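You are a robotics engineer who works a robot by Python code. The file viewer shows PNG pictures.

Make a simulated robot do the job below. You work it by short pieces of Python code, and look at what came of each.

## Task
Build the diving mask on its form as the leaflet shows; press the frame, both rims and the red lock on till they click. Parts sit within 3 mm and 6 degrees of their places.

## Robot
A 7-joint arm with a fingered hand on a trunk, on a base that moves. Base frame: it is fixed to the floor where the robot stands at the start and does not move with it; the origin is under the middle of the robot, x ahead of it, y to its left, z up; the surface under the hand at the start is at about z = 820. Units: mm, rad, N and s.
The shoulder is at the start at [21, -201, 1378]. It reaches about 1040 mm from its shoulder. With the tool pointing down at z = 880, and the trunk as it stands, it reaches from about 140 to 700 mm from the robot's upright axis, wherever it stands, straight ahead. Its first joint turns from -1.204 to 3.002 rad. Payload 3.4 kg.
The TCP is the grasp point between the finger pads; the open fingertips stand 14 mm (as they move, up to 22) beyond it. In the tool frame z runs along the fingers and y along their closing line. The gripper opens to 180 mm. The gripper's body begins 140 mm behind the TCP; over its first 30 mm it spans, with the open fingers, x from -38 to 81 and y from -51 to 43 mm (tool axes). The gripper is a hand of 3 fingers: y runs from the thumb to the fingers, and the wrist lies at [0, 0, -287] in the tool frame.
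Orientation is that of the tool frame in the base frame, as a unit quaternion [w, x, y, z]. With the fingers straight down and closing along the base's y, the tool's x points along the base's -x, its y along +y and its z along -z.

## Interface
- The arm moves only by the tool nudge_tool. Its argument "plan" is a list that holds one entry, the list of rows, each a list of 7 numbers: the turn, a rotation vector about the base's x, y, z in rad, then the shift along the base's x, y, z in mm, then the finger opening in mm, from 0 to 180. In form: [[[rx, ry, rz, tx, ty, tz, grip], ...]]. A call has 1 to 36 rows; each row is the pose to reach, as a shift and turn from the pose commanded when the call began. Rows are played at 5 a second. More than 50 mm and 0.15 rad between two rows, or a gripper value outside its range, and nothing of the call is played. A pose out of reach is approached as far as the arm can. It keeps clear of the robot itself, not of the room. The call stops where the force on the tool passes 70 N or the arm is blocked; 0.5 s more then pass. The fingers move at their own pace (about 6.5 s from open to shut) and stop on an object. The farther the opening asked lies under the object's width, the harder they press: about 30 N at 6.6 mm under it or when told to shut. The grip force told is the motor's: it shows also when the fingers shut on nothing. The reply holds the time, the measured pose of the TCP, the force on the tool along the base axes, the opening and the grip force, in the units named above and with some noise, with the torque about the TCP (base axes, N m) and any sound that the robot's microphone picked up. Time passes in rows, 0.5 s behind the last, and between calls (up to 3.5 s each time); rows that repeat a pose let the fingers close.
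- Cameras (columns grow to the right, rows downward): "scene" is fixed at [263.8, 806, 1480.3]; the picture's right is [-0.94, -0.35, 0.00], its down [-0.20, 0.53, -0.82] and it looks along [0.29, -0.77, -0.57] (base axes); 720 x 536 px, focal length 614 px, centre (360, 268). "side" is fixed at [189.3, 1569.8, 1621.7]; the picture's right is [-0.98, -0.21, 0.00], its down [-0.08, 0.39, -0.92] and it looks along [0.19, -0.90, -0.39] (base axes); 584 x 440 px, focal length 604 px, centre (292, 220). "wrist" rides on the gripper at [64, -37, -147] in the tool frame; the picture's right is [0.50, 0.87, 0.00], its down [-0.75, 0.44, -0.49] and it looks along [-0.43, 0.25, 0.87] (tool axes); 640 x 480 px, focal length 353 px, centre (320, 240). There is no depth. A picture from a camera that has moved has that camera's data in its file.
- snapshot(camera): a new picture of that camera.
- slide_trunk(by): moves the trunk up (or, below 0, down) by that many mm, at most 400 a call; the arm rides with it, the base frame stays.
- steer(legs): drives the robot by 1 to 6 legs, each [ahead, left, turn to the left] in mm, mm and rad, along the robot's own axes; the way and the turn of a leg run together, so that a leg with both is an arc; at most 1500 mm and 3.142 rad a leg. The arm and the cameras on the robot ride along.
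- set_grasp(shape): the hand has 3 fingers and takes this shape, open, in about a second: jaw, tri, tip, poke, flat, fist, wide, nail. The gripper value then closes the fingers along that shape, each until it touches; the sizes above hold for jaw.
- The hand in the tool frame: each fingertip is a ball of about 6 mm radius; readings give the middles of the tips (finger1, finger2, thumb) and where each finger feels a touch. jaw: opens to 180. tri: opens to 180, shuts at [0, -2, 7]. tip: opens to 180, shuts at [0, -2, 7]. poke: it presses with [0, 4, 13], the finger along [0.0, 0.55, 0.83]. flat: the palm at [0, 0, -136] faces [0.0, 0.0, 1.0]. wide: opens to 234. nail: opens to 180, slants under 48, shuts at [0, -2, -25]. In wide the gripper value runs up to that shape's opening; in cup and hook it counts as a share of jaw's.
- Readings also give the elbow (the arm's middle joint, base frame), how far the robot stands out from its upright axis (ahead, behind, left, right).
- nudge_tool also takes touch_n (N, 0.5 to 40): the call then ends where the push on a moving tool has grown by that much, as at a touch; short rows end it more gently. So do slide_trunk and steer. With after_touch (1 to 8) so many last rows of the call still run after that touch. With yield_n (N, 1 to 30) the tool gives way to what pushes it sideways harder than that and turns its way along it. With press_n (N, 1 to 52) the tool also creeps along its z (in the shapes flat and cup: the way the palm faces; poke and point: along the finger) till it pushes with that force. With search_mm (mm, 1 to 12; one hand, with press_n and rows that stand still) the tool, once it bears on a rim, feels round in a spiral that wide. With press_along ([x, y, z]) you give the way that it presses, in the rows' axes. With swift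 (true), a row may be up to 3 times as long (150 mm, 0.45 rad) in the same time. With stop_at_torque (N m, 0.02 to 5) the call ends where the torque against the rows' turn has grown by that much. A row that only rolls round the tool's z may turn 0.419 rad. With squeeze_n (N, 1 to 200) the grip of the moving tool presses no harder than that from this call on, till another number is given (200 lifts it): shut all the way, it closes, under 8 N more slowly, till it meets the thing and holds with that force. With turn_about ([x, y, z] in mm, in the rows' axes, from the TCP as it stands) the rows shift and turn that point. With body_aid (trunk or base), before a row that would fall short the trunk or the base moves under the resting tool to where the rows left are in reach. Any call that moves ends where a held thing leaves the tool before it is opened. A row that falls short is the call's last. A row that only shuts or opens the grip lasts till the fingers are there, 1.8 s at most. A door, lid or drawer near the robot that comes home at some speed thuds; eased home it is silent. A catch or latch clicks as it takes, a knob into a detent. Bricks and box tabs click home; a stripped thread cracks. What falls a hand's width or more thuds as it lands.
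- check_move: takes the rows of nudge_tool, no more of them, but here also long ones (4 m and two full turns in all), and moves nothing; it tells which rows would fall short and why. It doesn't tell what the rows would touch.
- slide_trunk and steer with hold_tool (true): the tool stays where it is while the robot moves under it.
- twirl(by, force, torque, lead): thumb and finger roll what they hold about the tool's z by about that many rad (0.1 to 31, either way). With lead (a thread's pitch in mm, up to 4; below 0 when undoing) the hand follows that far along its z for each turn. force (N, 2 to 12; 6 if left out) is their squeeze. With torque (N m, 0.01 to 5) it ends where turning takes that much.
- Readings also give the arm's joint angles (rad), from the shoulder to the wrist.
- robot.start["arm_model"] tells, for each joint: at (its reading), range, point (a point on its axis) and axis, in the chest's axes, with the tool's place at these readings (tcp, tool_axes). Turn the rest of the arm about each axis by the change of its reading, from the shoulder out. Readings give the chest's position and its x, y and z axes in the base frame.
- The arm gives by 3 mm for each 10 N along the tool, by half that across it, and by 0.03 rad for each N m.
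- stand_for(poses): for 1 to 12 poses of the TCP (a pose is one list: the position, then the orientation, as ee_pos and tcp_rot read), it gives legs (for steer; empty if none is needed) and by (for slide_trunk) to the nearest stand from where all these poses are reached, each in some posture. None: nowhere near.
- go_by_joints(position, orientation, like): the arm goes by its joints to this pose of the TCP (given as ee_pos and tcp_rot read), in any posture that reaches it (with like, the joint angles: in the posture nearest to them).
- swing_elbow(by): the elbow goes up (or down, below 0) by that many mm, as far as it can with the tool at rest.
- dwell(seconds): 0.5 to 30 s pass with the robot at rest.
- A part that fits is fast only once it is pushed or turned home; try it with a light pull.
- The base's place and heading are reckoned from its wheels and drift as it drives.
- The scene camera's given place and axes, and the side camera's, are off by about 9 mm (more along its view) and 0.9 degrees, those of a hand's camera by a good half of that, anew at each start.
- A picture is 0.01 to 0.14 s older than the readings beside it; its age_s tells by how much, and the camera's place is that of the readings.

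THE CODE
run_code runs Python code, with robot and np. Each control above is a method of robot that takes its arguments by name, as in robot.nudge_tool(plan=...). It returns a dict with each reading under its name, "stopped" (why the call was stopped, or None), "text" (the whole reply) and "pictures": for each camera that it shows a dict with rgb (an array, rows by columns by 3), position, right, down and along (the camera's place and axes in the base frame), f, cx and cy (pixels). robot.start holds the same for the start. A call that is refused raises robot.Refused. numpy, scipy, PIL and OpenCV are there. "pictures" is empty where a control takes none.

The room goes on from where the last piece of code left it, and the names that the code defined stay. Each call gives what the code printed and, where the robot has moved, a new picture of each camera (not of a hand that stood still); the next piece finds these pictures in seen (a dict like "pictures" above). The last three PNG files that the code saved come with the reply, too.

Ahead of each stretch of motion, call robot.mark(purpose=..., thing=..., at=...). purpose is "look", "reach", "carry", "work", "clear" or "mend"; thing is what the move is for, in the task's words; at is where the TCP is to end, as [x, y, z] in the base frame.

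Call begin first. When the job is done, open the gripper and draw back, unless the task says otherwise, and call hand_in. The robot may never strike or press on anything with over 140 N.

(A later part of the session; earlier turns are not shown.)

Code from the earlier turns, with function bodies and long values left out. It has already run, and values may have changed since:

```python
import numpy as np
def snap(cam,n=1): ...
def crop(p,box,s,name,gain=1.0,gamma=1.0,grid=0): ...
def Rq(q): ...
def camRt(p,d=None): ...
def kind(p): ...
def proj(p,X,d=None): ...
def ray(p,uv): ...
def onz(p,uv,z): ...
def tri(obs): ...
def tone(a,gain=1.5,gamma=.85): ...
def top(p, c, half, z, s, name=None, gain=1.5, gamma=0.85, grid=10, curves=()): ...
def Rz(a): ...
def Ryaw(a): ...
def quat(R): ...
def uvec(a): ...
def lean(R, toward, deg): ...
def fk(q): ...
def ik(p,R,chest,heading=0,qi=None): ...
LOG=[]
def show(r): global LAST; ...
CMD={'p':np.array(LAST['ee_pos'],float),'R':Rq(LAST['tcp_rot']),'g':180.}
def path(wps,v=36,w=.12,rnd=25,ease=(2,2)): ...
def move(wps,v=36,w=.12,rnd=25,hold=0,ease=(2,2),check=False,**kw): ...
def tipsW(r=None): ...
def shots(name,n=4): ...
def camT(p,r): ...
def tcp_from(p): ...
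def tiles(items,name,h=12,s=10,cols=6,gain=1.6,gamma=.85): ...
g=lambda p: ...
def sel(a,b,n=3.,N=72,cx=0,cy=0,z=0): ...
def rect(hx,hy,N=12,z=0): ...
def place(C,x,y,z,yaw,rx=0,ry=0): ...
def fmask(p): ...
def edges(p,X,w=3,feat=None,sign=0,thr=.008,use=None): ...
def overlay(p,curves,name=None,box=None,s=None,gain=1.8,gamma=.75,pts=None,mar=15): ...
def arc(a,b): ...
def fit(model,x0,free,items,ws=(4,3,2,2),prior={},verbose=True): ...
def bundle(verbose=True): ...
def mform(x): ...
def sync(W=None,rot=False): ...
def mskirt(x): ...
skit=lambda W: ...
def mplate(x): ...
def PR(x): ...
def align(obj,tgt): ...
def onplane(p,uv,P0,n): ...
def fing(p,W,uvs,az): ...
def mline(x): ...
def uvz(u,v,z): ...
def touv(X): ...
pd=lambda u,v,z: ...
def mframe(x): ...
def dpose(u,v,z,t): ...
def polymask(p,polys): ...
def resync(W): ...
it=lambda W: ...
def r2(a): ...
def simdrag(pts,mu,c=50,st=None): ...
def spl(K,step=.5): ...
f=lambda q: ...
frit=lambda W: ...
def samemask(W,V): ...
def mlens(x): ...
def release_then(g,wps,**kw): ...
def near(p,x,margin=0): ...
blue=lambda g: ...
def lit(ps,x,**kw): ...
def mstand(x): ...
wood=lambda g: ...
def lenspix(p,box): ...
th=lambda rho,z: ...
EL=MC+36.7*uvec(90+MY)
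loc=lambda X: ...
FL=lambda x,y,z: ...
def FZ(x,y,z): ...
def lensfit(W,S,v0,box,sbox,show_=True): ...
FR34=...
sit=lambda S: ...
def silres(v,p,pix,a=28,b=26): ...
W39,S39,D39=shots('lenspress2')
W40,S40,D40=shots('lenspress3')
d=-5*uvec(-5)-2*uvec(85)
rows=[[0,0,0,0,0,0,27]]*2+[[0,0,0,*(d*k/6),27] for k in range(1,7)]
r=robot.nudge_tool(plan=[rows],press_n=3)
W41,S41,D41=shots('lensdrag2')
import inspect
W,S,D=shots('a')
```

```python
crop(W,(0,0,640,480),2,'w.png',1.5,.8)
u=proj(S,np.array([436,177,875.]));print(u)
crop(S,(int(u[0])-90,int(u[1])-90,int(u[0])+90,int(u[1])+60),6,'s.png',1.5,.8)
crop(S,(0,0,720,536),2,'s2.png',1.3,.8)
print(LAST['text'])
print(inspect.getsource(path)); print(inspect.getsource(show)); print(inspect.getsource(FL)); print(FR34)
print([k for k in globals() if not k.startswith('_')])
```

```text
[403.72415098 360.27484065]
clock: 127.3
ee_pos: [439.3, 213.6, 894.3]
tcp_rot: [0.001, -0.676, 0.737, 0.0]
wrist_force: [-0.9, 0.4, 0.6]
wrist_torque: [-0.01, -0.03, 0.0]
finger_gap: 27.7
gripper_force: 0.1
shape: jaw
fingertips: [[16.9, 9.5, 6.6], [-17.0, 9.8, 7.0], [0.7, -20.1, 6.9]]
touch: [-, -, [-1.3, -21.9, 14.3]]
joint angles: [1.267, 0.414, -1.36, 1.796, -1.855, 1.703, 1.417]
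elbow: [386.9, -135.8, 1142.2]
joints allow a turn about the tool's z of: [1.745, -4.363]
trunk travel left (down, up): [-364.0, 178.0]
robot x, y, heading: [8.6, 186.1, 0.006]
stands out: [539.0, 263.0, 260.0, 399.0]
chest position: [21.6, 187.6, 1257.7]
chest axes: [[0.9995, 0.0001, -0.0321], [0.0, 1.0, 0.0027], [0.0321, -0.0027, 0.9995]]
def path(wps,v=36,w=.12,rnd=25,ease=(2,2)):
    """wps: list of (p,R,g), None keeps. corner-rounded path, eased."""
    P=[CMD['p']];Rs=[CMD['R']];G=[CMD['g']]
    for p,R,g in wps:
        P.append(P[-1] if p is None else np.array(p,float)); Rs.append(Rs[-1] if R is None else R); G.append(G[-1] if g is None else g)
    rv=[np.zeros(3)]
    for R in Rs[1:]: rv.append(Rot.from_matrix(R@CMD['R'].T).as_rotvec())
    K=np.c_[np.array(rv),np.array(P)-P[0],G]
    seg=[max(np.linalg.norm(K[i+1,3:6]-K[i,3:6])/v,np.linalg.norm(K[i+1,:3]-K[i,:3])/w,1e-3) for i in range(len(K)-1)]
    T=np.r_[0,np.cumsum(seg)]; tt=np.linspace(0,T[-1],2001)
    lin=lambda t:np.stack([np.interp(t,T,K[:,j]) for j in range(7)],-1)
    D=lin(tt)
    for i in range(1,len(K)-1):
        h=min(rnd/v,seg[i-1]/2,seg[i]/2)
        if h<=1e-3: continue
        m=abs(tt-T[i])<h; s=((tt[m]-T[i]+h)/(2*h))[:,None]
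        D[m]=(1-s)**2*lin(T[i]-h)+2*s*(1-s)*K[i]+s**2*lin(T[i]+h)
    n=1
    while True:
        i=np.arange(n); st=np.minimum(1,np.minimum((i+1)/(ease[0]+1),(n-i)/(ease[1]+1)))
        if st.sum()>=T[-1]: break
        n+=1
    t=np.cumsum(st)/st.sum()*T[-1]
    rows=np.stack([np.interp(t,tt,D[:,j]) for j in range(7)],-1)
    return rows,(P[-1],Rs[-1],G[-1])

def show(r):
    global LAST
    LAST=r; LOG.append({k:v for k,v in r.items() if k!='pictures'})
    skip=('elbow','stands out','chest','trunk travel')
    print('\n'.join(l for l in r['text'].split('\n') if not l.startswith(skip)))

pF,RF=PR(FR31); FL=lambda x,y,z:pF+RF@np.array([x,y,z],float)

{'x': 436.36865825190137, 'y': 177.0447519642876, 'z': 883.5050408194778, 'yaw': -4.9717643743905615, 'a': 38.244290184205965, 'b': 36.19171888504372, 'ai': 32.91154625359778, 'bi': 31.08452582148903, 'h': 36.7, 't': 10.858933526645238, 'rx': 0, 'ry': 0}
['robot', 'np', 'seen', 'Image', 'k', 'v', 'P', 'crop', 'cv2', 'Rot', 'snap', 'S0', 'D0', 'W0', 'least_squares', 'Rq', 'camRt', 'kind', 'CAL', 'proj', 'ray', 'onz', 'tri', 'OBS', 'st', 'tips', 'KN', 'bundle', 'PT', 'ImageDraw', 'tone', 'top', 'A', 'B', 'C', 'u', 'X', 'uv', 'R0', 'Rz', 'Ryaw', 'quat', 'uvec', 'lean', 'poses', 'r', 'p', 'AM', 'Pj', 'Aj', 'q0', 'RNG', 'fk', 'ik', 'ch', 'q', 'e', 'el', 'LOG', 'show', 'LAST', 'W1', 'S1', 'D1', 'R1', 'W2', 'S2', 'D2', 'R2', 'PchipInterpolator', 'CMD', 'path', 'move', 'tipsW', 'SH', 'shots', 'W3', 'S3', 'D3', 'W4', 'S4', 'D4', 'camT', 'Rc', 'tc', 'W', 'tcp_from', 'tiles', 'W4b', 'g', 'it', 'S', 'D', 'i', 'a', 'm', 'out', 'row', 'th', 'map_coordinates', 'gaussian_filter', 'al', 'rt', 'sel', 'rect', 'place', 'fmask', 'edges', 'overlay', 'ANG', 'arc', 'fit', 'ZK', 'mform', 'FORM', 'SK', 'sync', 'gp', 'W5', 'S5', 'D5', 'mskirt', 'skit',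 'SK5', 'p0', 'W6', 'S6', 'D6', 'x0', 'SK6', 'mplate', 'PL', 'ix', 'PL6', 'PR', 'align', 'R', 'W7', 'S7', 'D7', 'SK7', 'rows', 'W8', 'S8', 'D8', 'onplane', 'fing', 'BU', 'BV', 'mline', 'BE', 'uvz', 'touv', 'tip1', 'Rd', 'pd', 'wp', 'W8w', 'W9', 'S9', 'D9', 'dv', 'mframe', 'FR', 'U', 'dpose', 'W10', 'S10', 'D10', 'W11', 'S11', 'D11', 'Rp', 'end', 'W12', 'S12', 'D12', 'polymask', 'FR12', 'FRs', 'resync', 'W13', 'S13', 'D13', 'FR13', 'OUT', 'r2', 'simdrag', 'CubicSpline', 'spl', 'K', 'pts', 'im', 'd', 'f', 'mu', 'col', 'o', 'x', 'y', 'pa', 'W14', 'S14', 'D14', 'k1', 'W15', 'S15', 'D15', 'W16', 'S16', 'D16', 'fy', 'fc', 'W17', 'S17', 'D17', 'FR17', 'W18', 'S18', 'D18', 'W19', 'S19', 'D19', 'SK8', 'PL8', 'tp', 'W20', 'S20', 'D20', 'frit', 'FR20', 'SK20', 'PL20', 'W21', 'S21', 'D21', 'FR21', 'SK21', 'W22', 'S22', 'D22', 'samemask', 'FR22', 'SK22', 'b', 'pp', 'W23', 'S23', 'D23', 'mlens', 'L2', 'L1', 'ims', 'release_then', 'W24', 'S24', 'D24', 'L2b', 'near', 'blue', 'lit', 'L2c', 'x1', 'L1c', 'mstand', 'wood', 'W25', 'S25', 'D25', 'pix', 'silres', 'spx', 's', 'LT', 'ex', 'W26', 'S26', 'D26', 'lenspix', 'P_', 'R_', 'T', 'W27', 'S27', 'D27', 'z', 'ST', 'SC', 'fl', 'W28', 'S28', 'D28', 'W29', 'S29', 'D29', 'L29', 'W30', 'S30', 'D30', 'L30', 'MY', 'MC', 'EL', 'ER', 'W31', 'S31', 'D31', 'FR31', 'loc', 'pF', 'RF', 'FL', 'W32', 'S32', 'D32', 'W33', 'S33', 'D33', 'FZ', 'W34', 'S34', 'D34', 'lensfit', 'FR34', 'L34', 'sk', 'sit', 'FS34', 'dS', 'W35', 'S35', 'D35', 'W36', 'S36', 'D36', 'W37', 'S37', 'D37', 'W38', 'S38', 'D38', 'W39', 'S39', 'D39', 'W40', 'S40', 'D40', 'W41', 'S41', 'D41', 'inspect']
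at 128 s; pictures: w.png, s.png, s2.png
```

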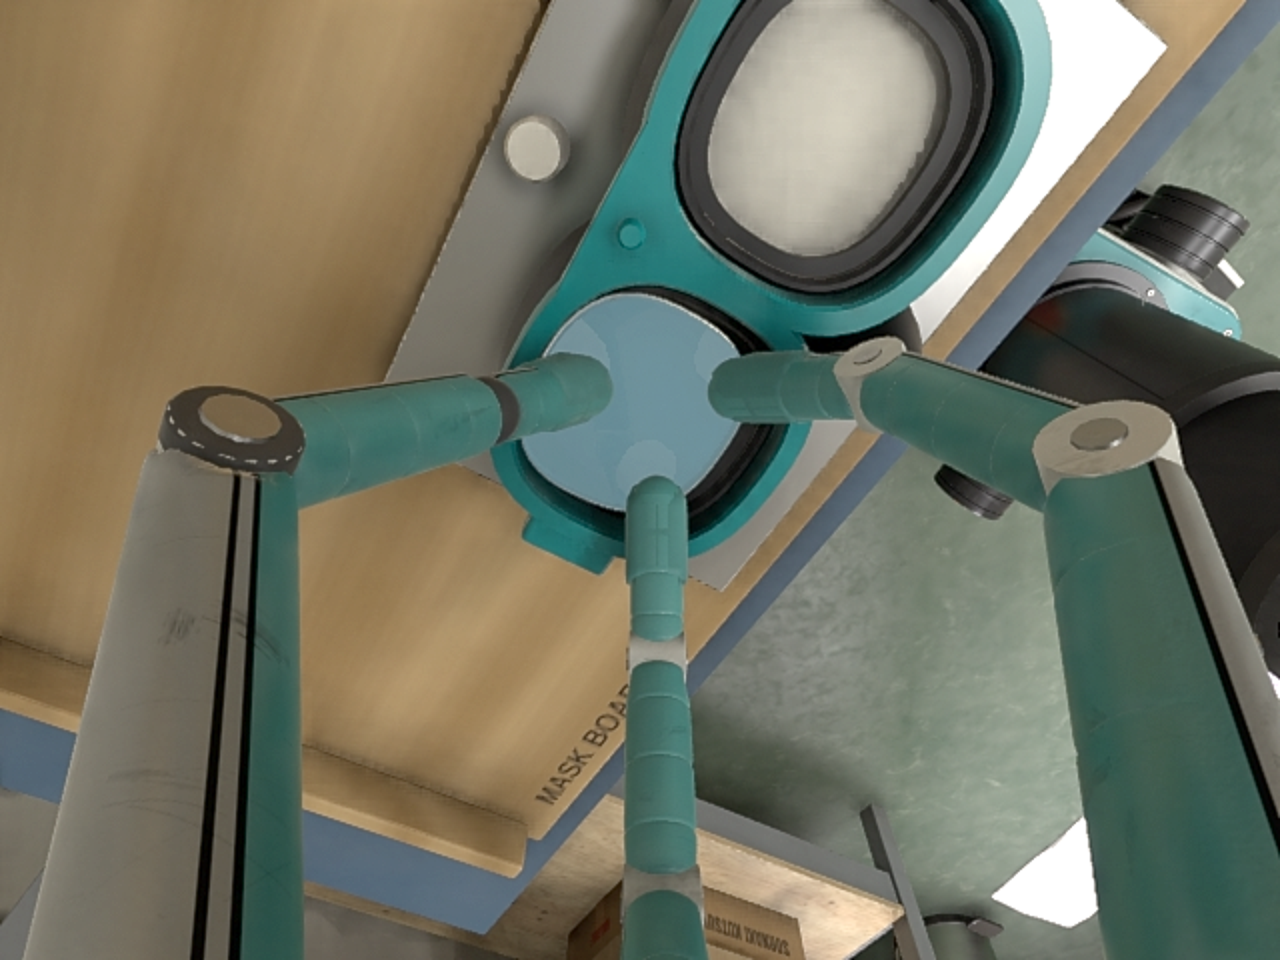

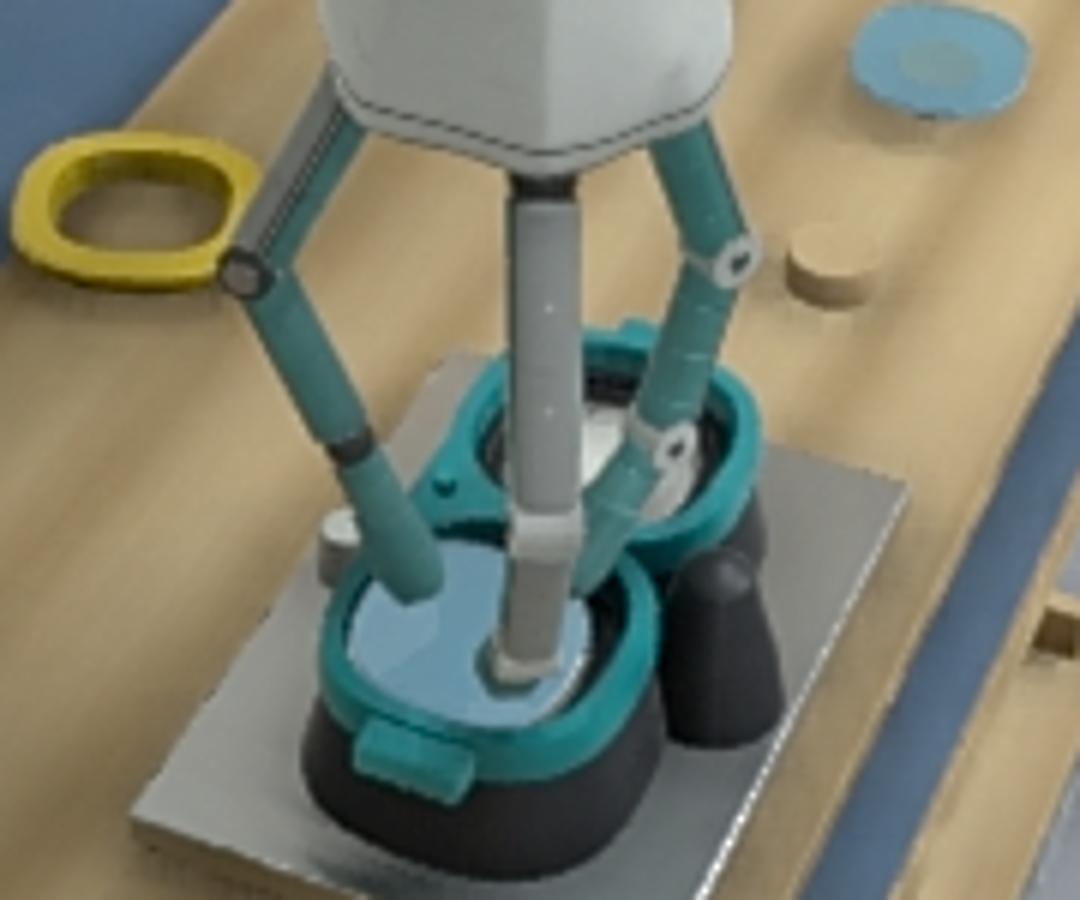

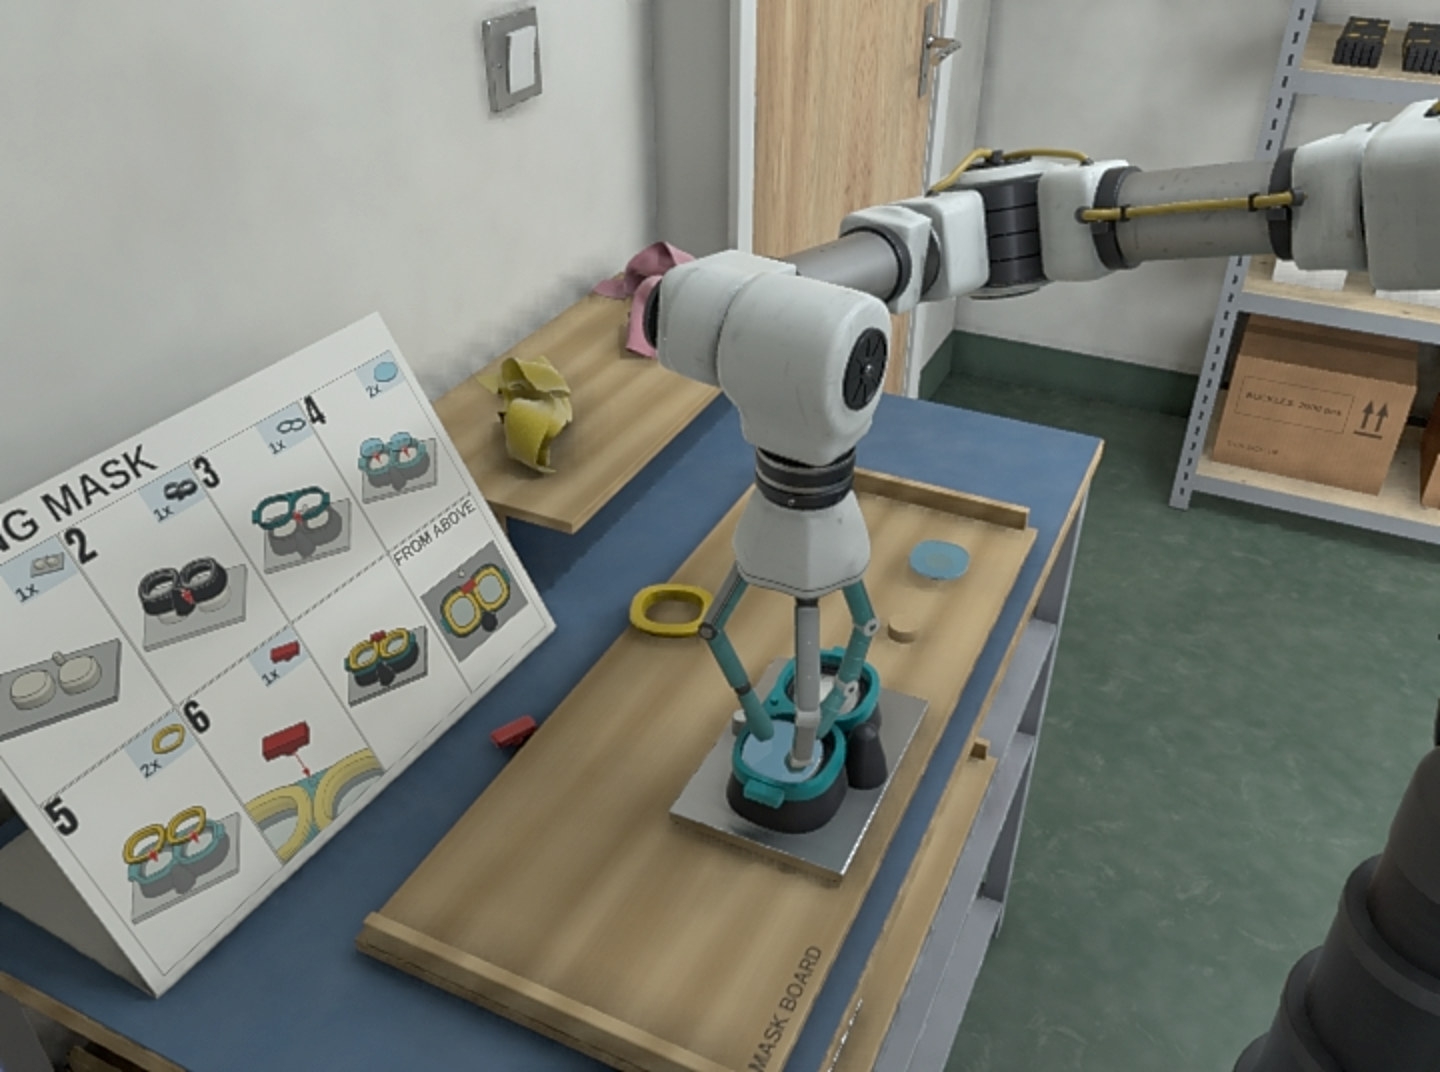

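```python
for i,r in enumerate(LOG):
    t=r.get('touch')
    if t is None: continue
    for j,c in enumerate(t):
        if c is not None and not isinstance(c,str):
            try:
                R=Rq(r['tcp_rot']); d=np.array(c)-np.array(r['fingertips'][j]); tp_=np.array(r['fingertips'][j]); rad=tp_[:2]/np.linalg.norm(tp_[:2])
                print(i,r['clock'],'gap',r['finger_gap'],'f',j,'rad,tan,z',np.round([d[:2]@rad,np.cross(rad,d[:2]),d[2]],1),'|d|',np.linalg.norm(d).round(1),'world',(np.array(r['ee_pos'])+R@np.array(c)).round(1),'F',r['wrist_force'])
            except Exception as e: print(i,e)
crop(W,(230,110,430,300),6,'w.png',1.6,.75)
top(W,(439.5,213.6),45,879,12,'t.png')
```

```text
5 14.0 gap 71.1 f 0 rad,tan,z [-2.  -3.   0.7] |d| 3.7 world [546.  281.5 851.4] F [-0.2, 0.2, 1.6]
5 14.0 gap 71.1 f 1 rad,tan,z [-1.8  4.5  1.9] |d| 5.2 world [555.1 347.4 851.1] F [-0.2, 0.2, 1.6]
5 14.0 gap 71.1 f 2 rad,tan,z [-2.6  0.1  1. ] |d| 2.8 world [610.4 312.1 850.5] F [-0.2, 0.2, 1.6]
6 14.9 gap 63.9 f 0 rad,tan,z [-1.9 -3.5  5.5] |d| 6.8 world [547.3 288.  848.2] F [0.6, 0.6, 1.6]
6 14.9 gap 63.9 f 1 rad,tan,z [-1.4  0.5  4.3] |d| 4.6 world [552.2 337.  850.2] F [0.6, 0.6, 1.6]
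6 14.9 gap 63.9 f 2 rad,tan,z [-2.   1.4  0.4] |d| 2.5 world [608.9 311.1 851.6] F [0.6, 0.6, 1.6]
7 18.3 gap 64.1 f 0 rad,tan,z [-0.9 -3.7  5.6] |d| 6.8 world [397.5 151.3 891.8] F [-0.8, -0.6, -0.7]
7 18.3 gap 64.1 f 1 rad,tan,z [-1.9  3.3  5.5] |d| 6.7 world [406.5 201.8 891.8] F [-0.8, -0.6, -0.7]
7 18.3 gap 64.1 f 2 rad,tan,z [-1.5 -1.1 -0.1] |d| 1.9 world [460.4 175.2 895.6] F [-0.8, -0.6, -0.7]
8 20.9 gap 65.1 f 0 rad,tan,z [-0.3 -3.4  4.7] |d| 5.8 world [397.  149.1 860. ] F [-0.8, 0.8, 0.5]
8 20.9 gap 65.1 f 1 rad,tan,z [-0.9  3.6  6.9] |d| 7.8 world [402.3 200.2 858.8] F [-0.8, 0.8, 0.5]
8 20.9 gap 65.1 f 2 rad,tan,z [-2.7  0.5  0.6] |d| 2.8 world [458.5 176.2 862.1] F [-0.8, 0.8, 0.5]
23 65.0 gap 111.2 f 0 rad,tan,z [1.9 2.4 8.4] |d| 8.9 world [ 590.6 -345.4  819.1] F [-0.4, -0.4, 0.1]
24 67.0 gap 90.8 f 0 rad,tan,z [-2.  -4.6  1.3] |d| 5.2 world [ 576.  -336.1  825.4] F [0.8, 0.0, 0.2]
24 67.0 gap 90.8 f 1 rad,tan,z [-2.4  3.7  1.4] |d| 4.6 world [ 492.6 -359.7  826.1] F [0.8, 0.0, 0.2]
24 67.0 gap 90.8 f 2 rad,tan,z [-3.1  0.5 -0.4] |d| 3.2 world [ 515.  -278.3  827.9] F [0.8, 0.0, 0.2]
25 72.8 gap 91.6 f 0 rad,tan,z [-2.7 -1.8  0.8] |d| 3.4 world [396.6 137.5 893.1] F [-1.5, -0.4, 0.3]
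25 72.8 gap 91.6 f 1 rad,tan,z [-2.   4.4  2.4] |d| 5.4 world [403.9 223.9 893.3] F [-1.5, -0.4, 0.3]
25 72.8 gap 91.6 f 2 rad,tan,z [-3.8 -0.4  1. ] |d| 3.9 world [471.8 174.1 894. ] F [-1.5, -0.4, 0.3]
26 74.9 gap 91.5 f 0 rad,tan,z [-1.8 -2.7  0.1] |d| 3.2 world [395.3 136.7 879.2] F [-0.9, 0.1, 0.4]
26 74.9 gap 91.5 f 1 rad,tan,z [-1.4  3.2  2.1] |d| 4.1 world [401.7 223.4 878.5] F [-0.9, 0.1, 0.4]
26 74.9 gap 91.5 f 2 rad,tan,z [-3.8  0.   0.6] |d| 3.8 world [470.3 172.5 879.3] F [-0.9, 0.1, 0.4]
27 75.7 gap 91.6 f 0 rad,tan,z [-2.8 -2.5  1. ] |d| 3.9 world [397.7 137.9 881.8] F [-0.5, 0.5, -0.8]
27 75.7 gap 91.6 f 1 rad,tan,z [-1.5  3.6  1.3] |d| 4.1 world [404.4 224.5 883.3] F [-0.5, 0.5, -0.8]
27 75.7 gap 91.6 f 2 rad,tan,z [-4.2 -0.9  0.4] |d| 4.3 world [472.3 174.5 883.5] F [-0.5, 0.5, -0.8]
28 77.1 gap 91.6 f 0 rad,tan,z [-3.  -2.   0.5] |d| 3.7 world [396.1 138.6 878.7] F [-0.8, 0.2, 1.7]
28 77.1 gap 91.6 f 1 rad,tan,z [-1.1  3.7  1.6] |d| 4.2 world [402.7 225.2 879.4] F [-0.8, 0.2, 1.7]
28 77.1 gap 91.6 f 2 rad,tan,z [-4.3 -0.9  0.6] |d| 4.4 world [470.7 174.9 879.5] F [-0.8, 0.2, 1.7]
31 84.4 gap 28.8 f 1 rad,tan,z [-3.5  0.3  1.4] |d| 3.8 world [400.8  13.1 845.2] F [0.6, 0.4, 1.3]
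31 84.4 gap 28.8 f 2 rad,tan,z [-5.3 -0.2  2.4] |d| 5.8 world [419.   -2.2 843.5] F [0.6, 0.4, 1.3]
37 95.4 gap 52.6 f 0 rad,tan,z [-5.  -0.3  1.8] |d| 5.3 world [391.6 -22.2 847.1] F [0.4, -0.5, 0.0]
37 95.4 gap 52.6 f 1 rad,tan,z [-4.7  0.2  1.2] |d| 4.8 world [402.9  23.4 847.2] F [0.4, -0.5, 0.0]
37 95.4 gap 52.6 f 2 rad,tan,z [-5.2  1.1 -0.2] |d| 5.3 world [436.8 -11.1 847.8] F [0.4, -0.5, 0.0]
40 103.2 gap 21.9 f 2 rad,tan,z [ 0.5 -5.1  8. ] |d| 9.5 world [461.9 216.2 883.8] F [-0.3, -0.2, 0.9]
41 106.2 gap 22.0 f 2 rad,tan,z [ 1.  -4.8  6.7] |d| 8.3 world [455.2 216.2 883. ] F [-0.4, -0.9, 3.5]
43 111.1 gap 22.8 f 2 rad,tan,z [ 0.4 -0.8  6.3] |d| 6.4 world [468.4 211.  885.1] F [4.1, -0.2, 2.9]
44 112.3 gap 24.1 f 2 rad,tan,z [1.9 0.  6.5] |d| 6.8 world [469.  211.5 885.4] F [7.9, -0.7, 2.5]
45 113.8 gap 22.4 f 2 rad,tan,z [ 1.3 -1.5  6.5] |d| 6.8 world [466.9 212.  887.5] F [9.6, -0.3, 3.7]
46 115.6 gap 20.7 f 2 rad,tan,z [ 1.6 -0.8  7.2] |d| 7.4 world [466.2 213.1 891.3] F [3.9, 0.2, 2.3]
47 116.8 gap 21.2 f 2 rad,tan,z [0.5 0.7 5.8] |d| 5.9 world [469.  210.2 885.8] F [1.1, 0.5, 1.7]
50 121.6 gap 26.9 f 2 rad,tan,z [-0.   1.4  8.7] |d| 8.8 world [459.1 210.6 882.5] F [-1.0, 0.8, 1.7]
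51 122.8 gap 26.5 f 2 rad,tan,z [ 1.7 -1.6  8.1] |d| 8.4 world [466.3 214.6 885.4] F [-0.8, 0.4, 1.8]
52 125.0 gap 26.9 f 0 rad,tan,z [ 0.1 -2.   7.7] |d| 8.0 world [434.7 198.5 879.3] F [-0.1, -0.9, 16.4]
52 125.0 gap 26.9 f 2 rad,tan,z [1.3 0.2 7.4] |d| 7.5 world [465.3 213.  879.7] F [-0.1, -0.9, 16.4]
53 127.3 gap 27.7 f 2 rad,tan,z [ 1.7 -2.1  7.4] |d| 7.9 world [461.3 213.  880. ] F [-0.9, 0.4, 0.6]
at 128 s; pictures: w.png, t.png
```

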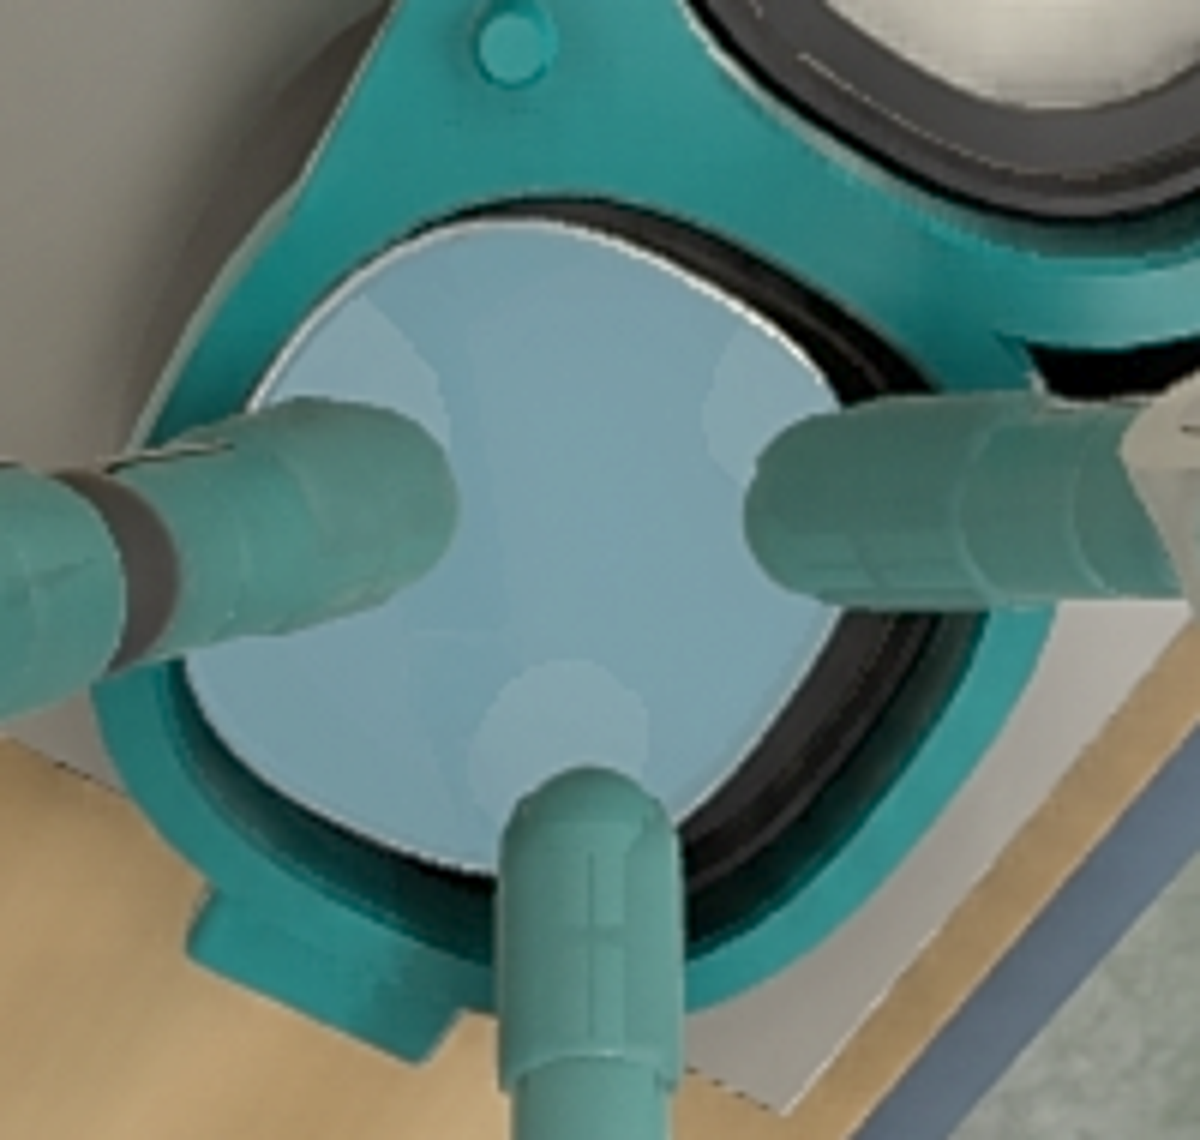

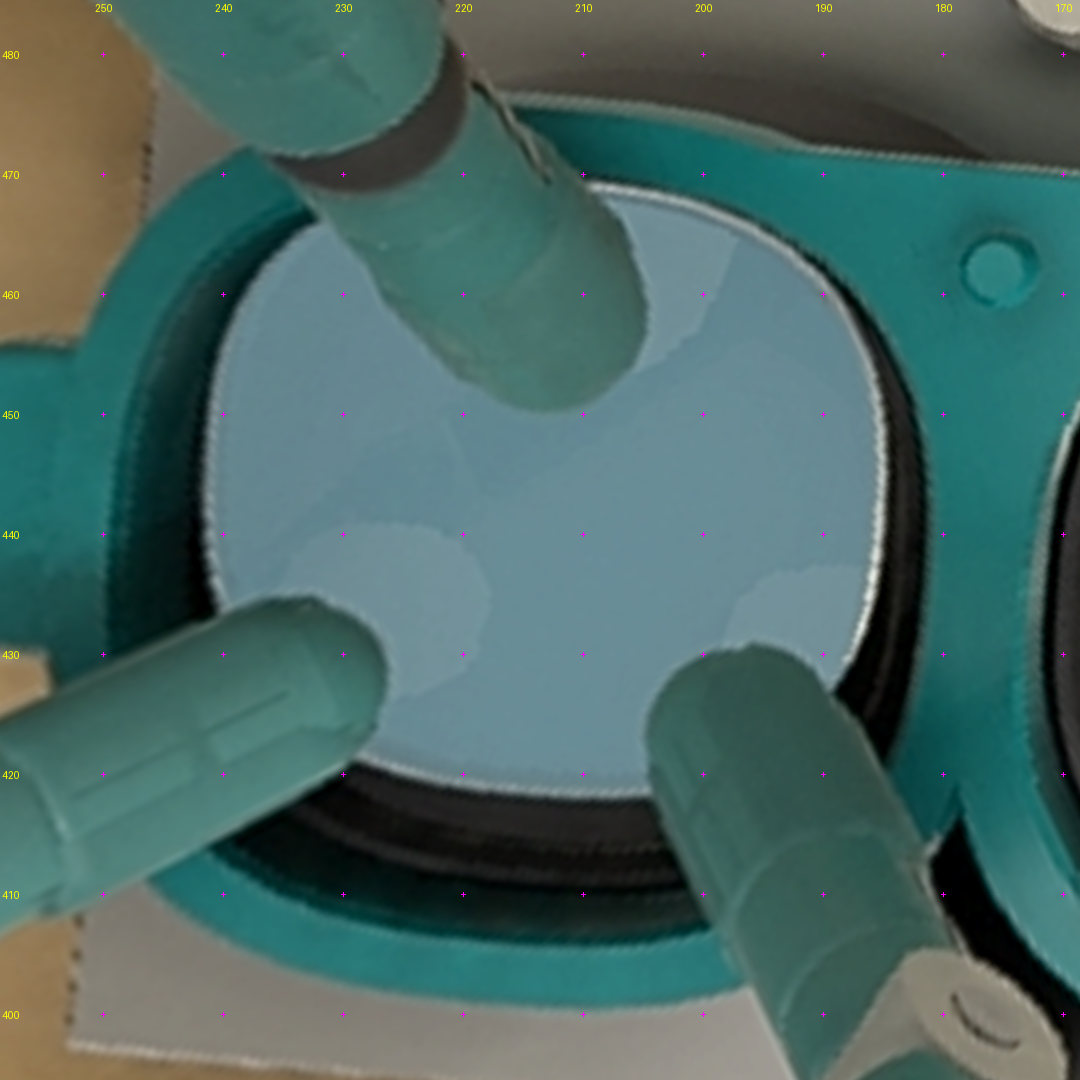

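```python
Q=np.array([439.5,213.6,879.5])+17*uvec(-5)+np.array([0,2,0])
R=Ryaw(85)
robot.mark(purpose='mend',thing='left lens',at=(Q+[0,0,6]-R@np.array([0,-123,-10.])).round(1).tolist())
move([(CMD['p']+[0,0,14],R,27),(CMD['p']+[-40,3,28],R,40)],v=30,rnd=12,ease=(1,1))
r=robot.set_grasp(shape='wide'); show(r); CMD['g']=234
th_=np.array(r['fingertips'][2]); print(th_)
move([(Q+[0,0,6+7]-R@np.array([0,th_[1],th_[2]]),R,234)],v=36,ease=(1,2))
print(tipsW())
W,S,D=shots('b')
u=proj(S,np.array([436,177,875.]))
crop(S,(int(u[0])-70,int(u[1])-90,int(u[0])+110,int(u[1])+60),6,'s.png',1.5,.8)
crop(W,(0,0,640,480),2,'w.png',1.5,.8)
```

```text
clock: 128.7
ee_pos: [399.1, 214.7, 921.2]
tcp_rot: [0.001, -0.676, 0.737, 0.0]
wrist_force: [-0.4, -0.6, -0.6]
wrist_torque: [0.03, 0.03, 0.02]
finger_gap: 39.8
gripper_force: 0.0
shape: jaw
fingertips: [[21.5, 12.4, 7.0], [-22.1, 12.3, 6.8], [-0.1, -25.6, 6.7]]
joint angles: [1.286, 0.408, -1.339, 1.916, -1.813, 1.759, 1.539]
joints allow a turn about the tool's z of: [1.571, -4.538]
robot x, y, heading: [8.6, 186.1, 0.006]
err [ 1.  -2.3 -1.1] [ 0.08 -0.08  0.06]
clock: 129.6
ee_pos: [399.1, 214.8, 921.2]
tcp_rot: [0.001, -0.676, 0.737, 0.001]
wrist_force: [-0.2, 0.4, -1.0]
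wrist_torque: [0.01, 0.01, -0.02]
finger_gap: 232.3
gripper_force: 0.1
shape: wide
fingertips: [[107.4, 62.0, -10.1], [-107.2, 61.9, -10.0], [-0.3, -124.4, -9.0]]
joint angles: [1.286, 0.408, -1.339, 1.916, -1.813, 1.759, 1.538]
robot x, y, heading: [8.5, 186.1, 0.006]
[  -0.3 -124.4   -9. ]
clock: 130.8
ee_pos: [332.7, 222.3, 884.0]
tcp_rot: [0.001, -0.676, 0.737, 0.0]
wrist_force: [0.0, 0.1, -0.3]
wrist_torque: [-0.04, 0.01, 0.04]
finger_gap: 232.9
gripper_force: 0.1
shape: wide
fingertips: [[107.4, 62.0, -10.1], [-107.2, 61.9, -10.0], [-0.3, -124.4, -9.0]]
joint angles: [1.206, 0.382, -1.407, 2.056, -1.897, 1.745, 1.702]
joints allow a turn about the tool's z of: [1.396, -4.712]
robot x, y, heading: [8.6, 186.1, 0.006]
err [ 0.2 -2.7  0.5] [ 0.08 -0.08  0.06]
[[261.66017561 120.62927913 893.85788355]
 [280.25405391 334.42217156 894.07429315]
 [456.64964055 211.865749   893.16858839]]
at 131 s; pictures: scene, wrist, side, s.png, w.png
```

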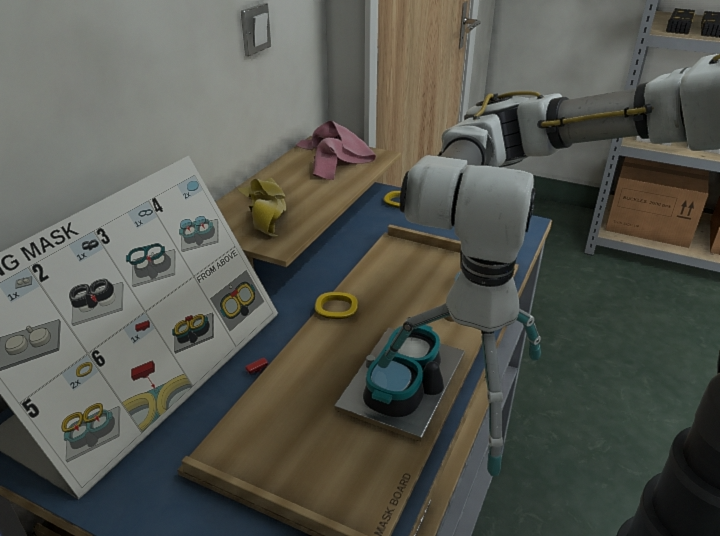

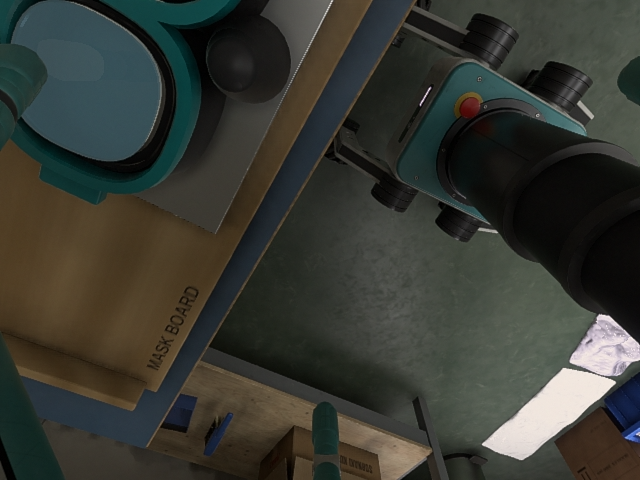

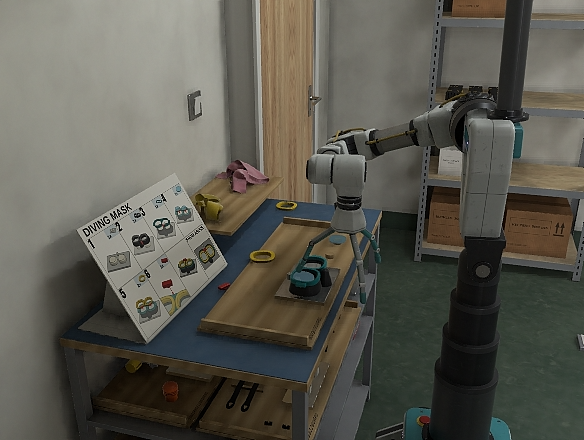

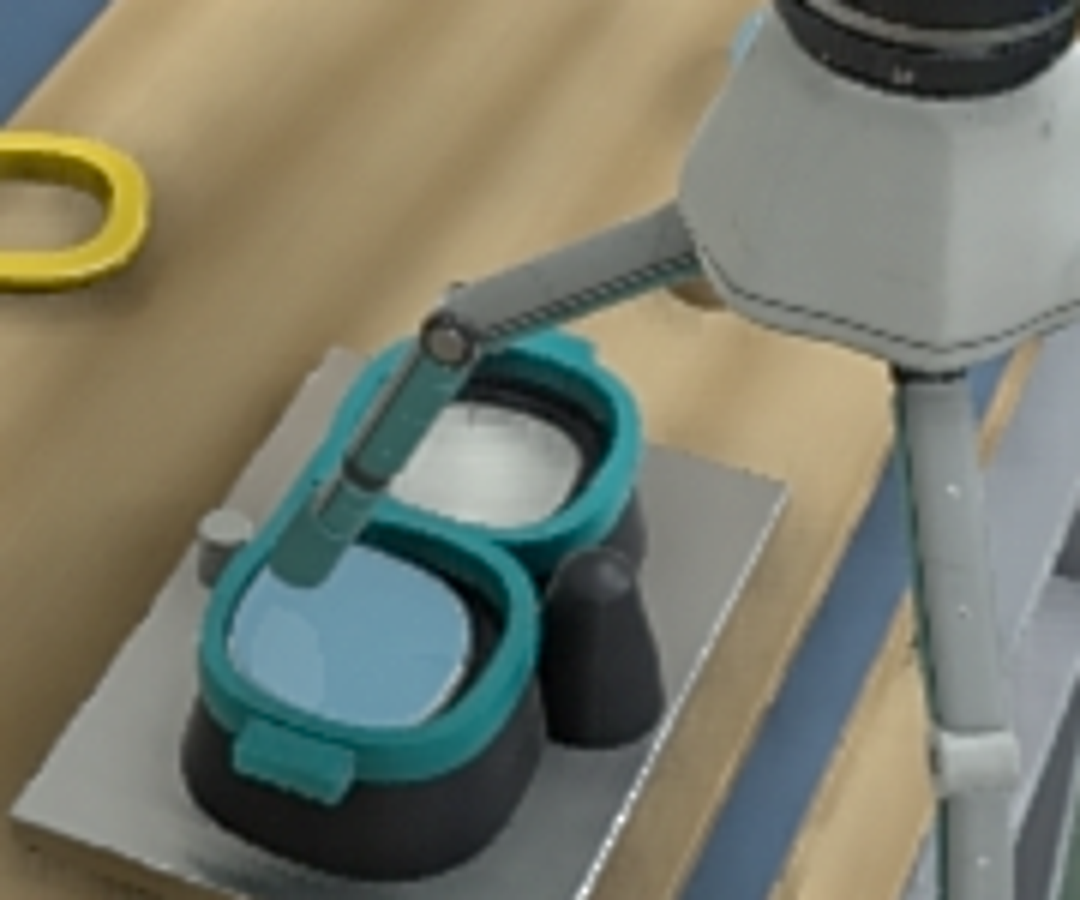

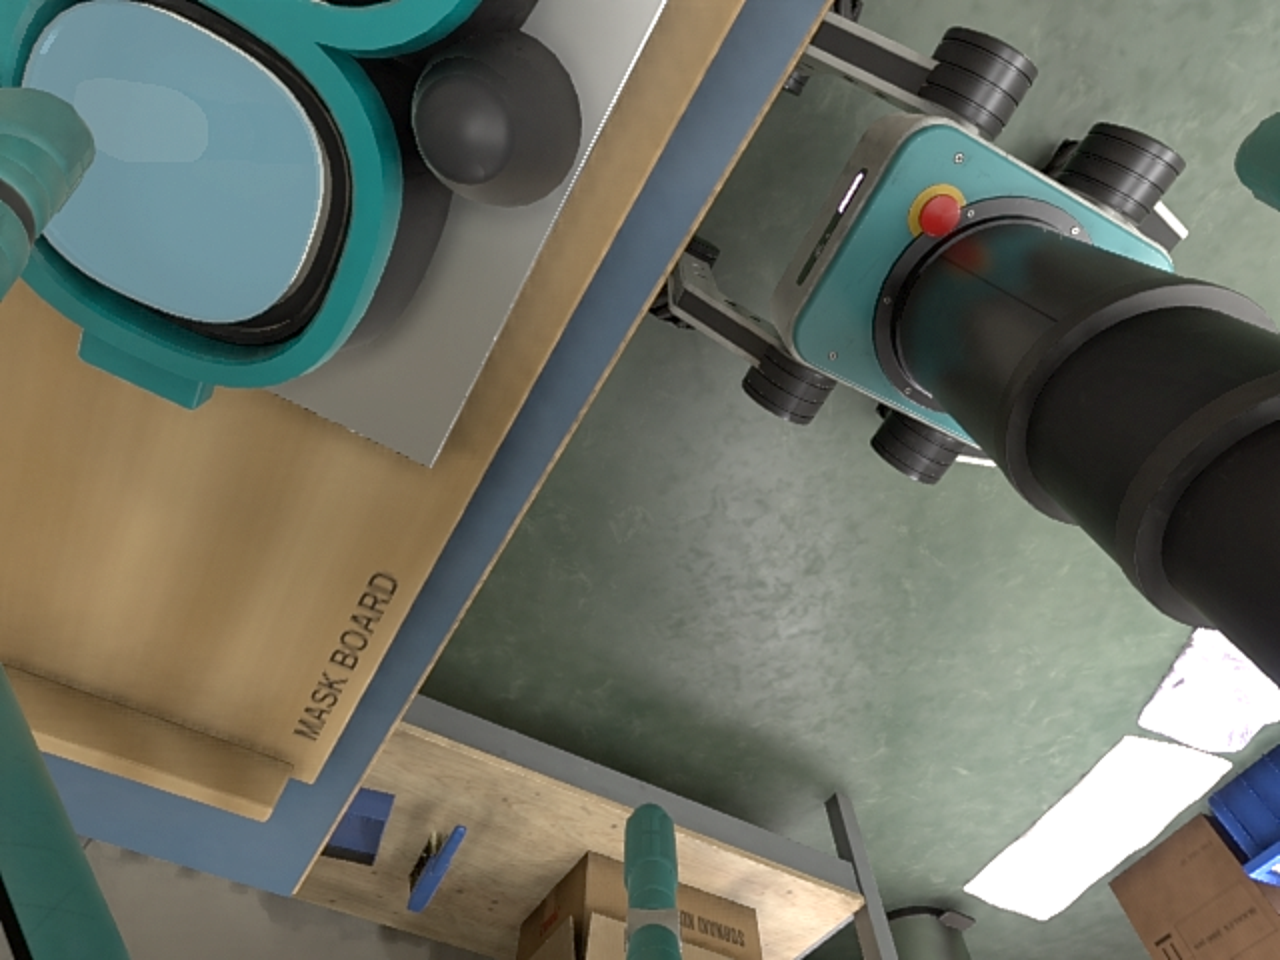

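```python
CMD['p']=(tcp_from(W)[0]+np.array(LAST['ee_pos']))/2
robot.mark(purpose='mend',thing='left lens',at=(CMD['p']+[-7,1,-10]).round(1).tolist())
move([(CMD['p']+[0.5,2,-6.5],R,234)],v=4,ease=(0,1))
rows=[[0,0,0,0,0,0,234]]*3+[[0,0,0,-7.5*s,-1.0*s,0,234] for s in np.linspace(0,1,7)[1:]]
r=robot.nudge_tool(plan=[rows],press_n=3); show(r); CMD['p']=np.array(r['ee_pos'],float)
print(tipsW())
W,S,D=shots('c')
crop(S,(int(u[0])-70,int(u[1])-90,int(u[0])+110,int(u[1])+60),6,'s.png',1.5,.8)
crop(W,(0,0,300,240),4,'w.png',1.5,.8)
```

```text
clock: 131.7
ee_pos: [333.3, 224.6, 876.2]
tcp_rot: [0.001, -0.676, 0.737, 0.0]
wrist_force: [0.1, 0.3, 0.2]
wrist_torque: [-0.01, -0.03, -0.01]
finger_gap: 232.9
gripper_force: 0.0
shape: wide
fingertips: [[107.4, 62.0, -10.1], [-107.2, 61.9, -10.0], [-0.3, -124.4, -9.0]]
joint angles: [1.197, 0.379, -1.415, 2.046, -1.909, 1.735, 1.695]
joints allow a turn about the tool's z of: [1.396, -4.712]
robot x, y, heading: [8.5, 186.1, 0.006]
err [-0.2 -0.6 -1.3] [ 0.08 -0.08  0.06]
clock: 133.8
ee_pos: [327.7, 223.7, 874.4]
tcp_rot: [0.003, -0.676, 0.737, -0.002]
wrist_force: [1.6, 0.5, 2.6]
wrist_torque: [-0.04, -0.31, -0.01]
finger_gap: 233.0
gripper_force: 0.0
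shape: wide
fingertips: [[107.4, 62.0, -10.1], [-107.2, 61.9, -10.0], [-0.3, -124.4, -9.0]]
touch: [-, -, [-0.6, -124.5, -3.9]]
joint angles: [1.19, 0.379, -1.424, 2.065, -1.923, 1.737, 1.716]
joints allow a turn about the tool's z of: [1.396, -4.712]
robot x, y, heading: [8.6, 186.1, 0.006]
[[256.60512519 122.03192236 883.88107399]
 [275.19848604 335.82479968 884.15040144]
 [451.59579966 213.26757592 884.27144131]]
at 134 s; pictures: scene, wrist, side, s.png, w.png
```

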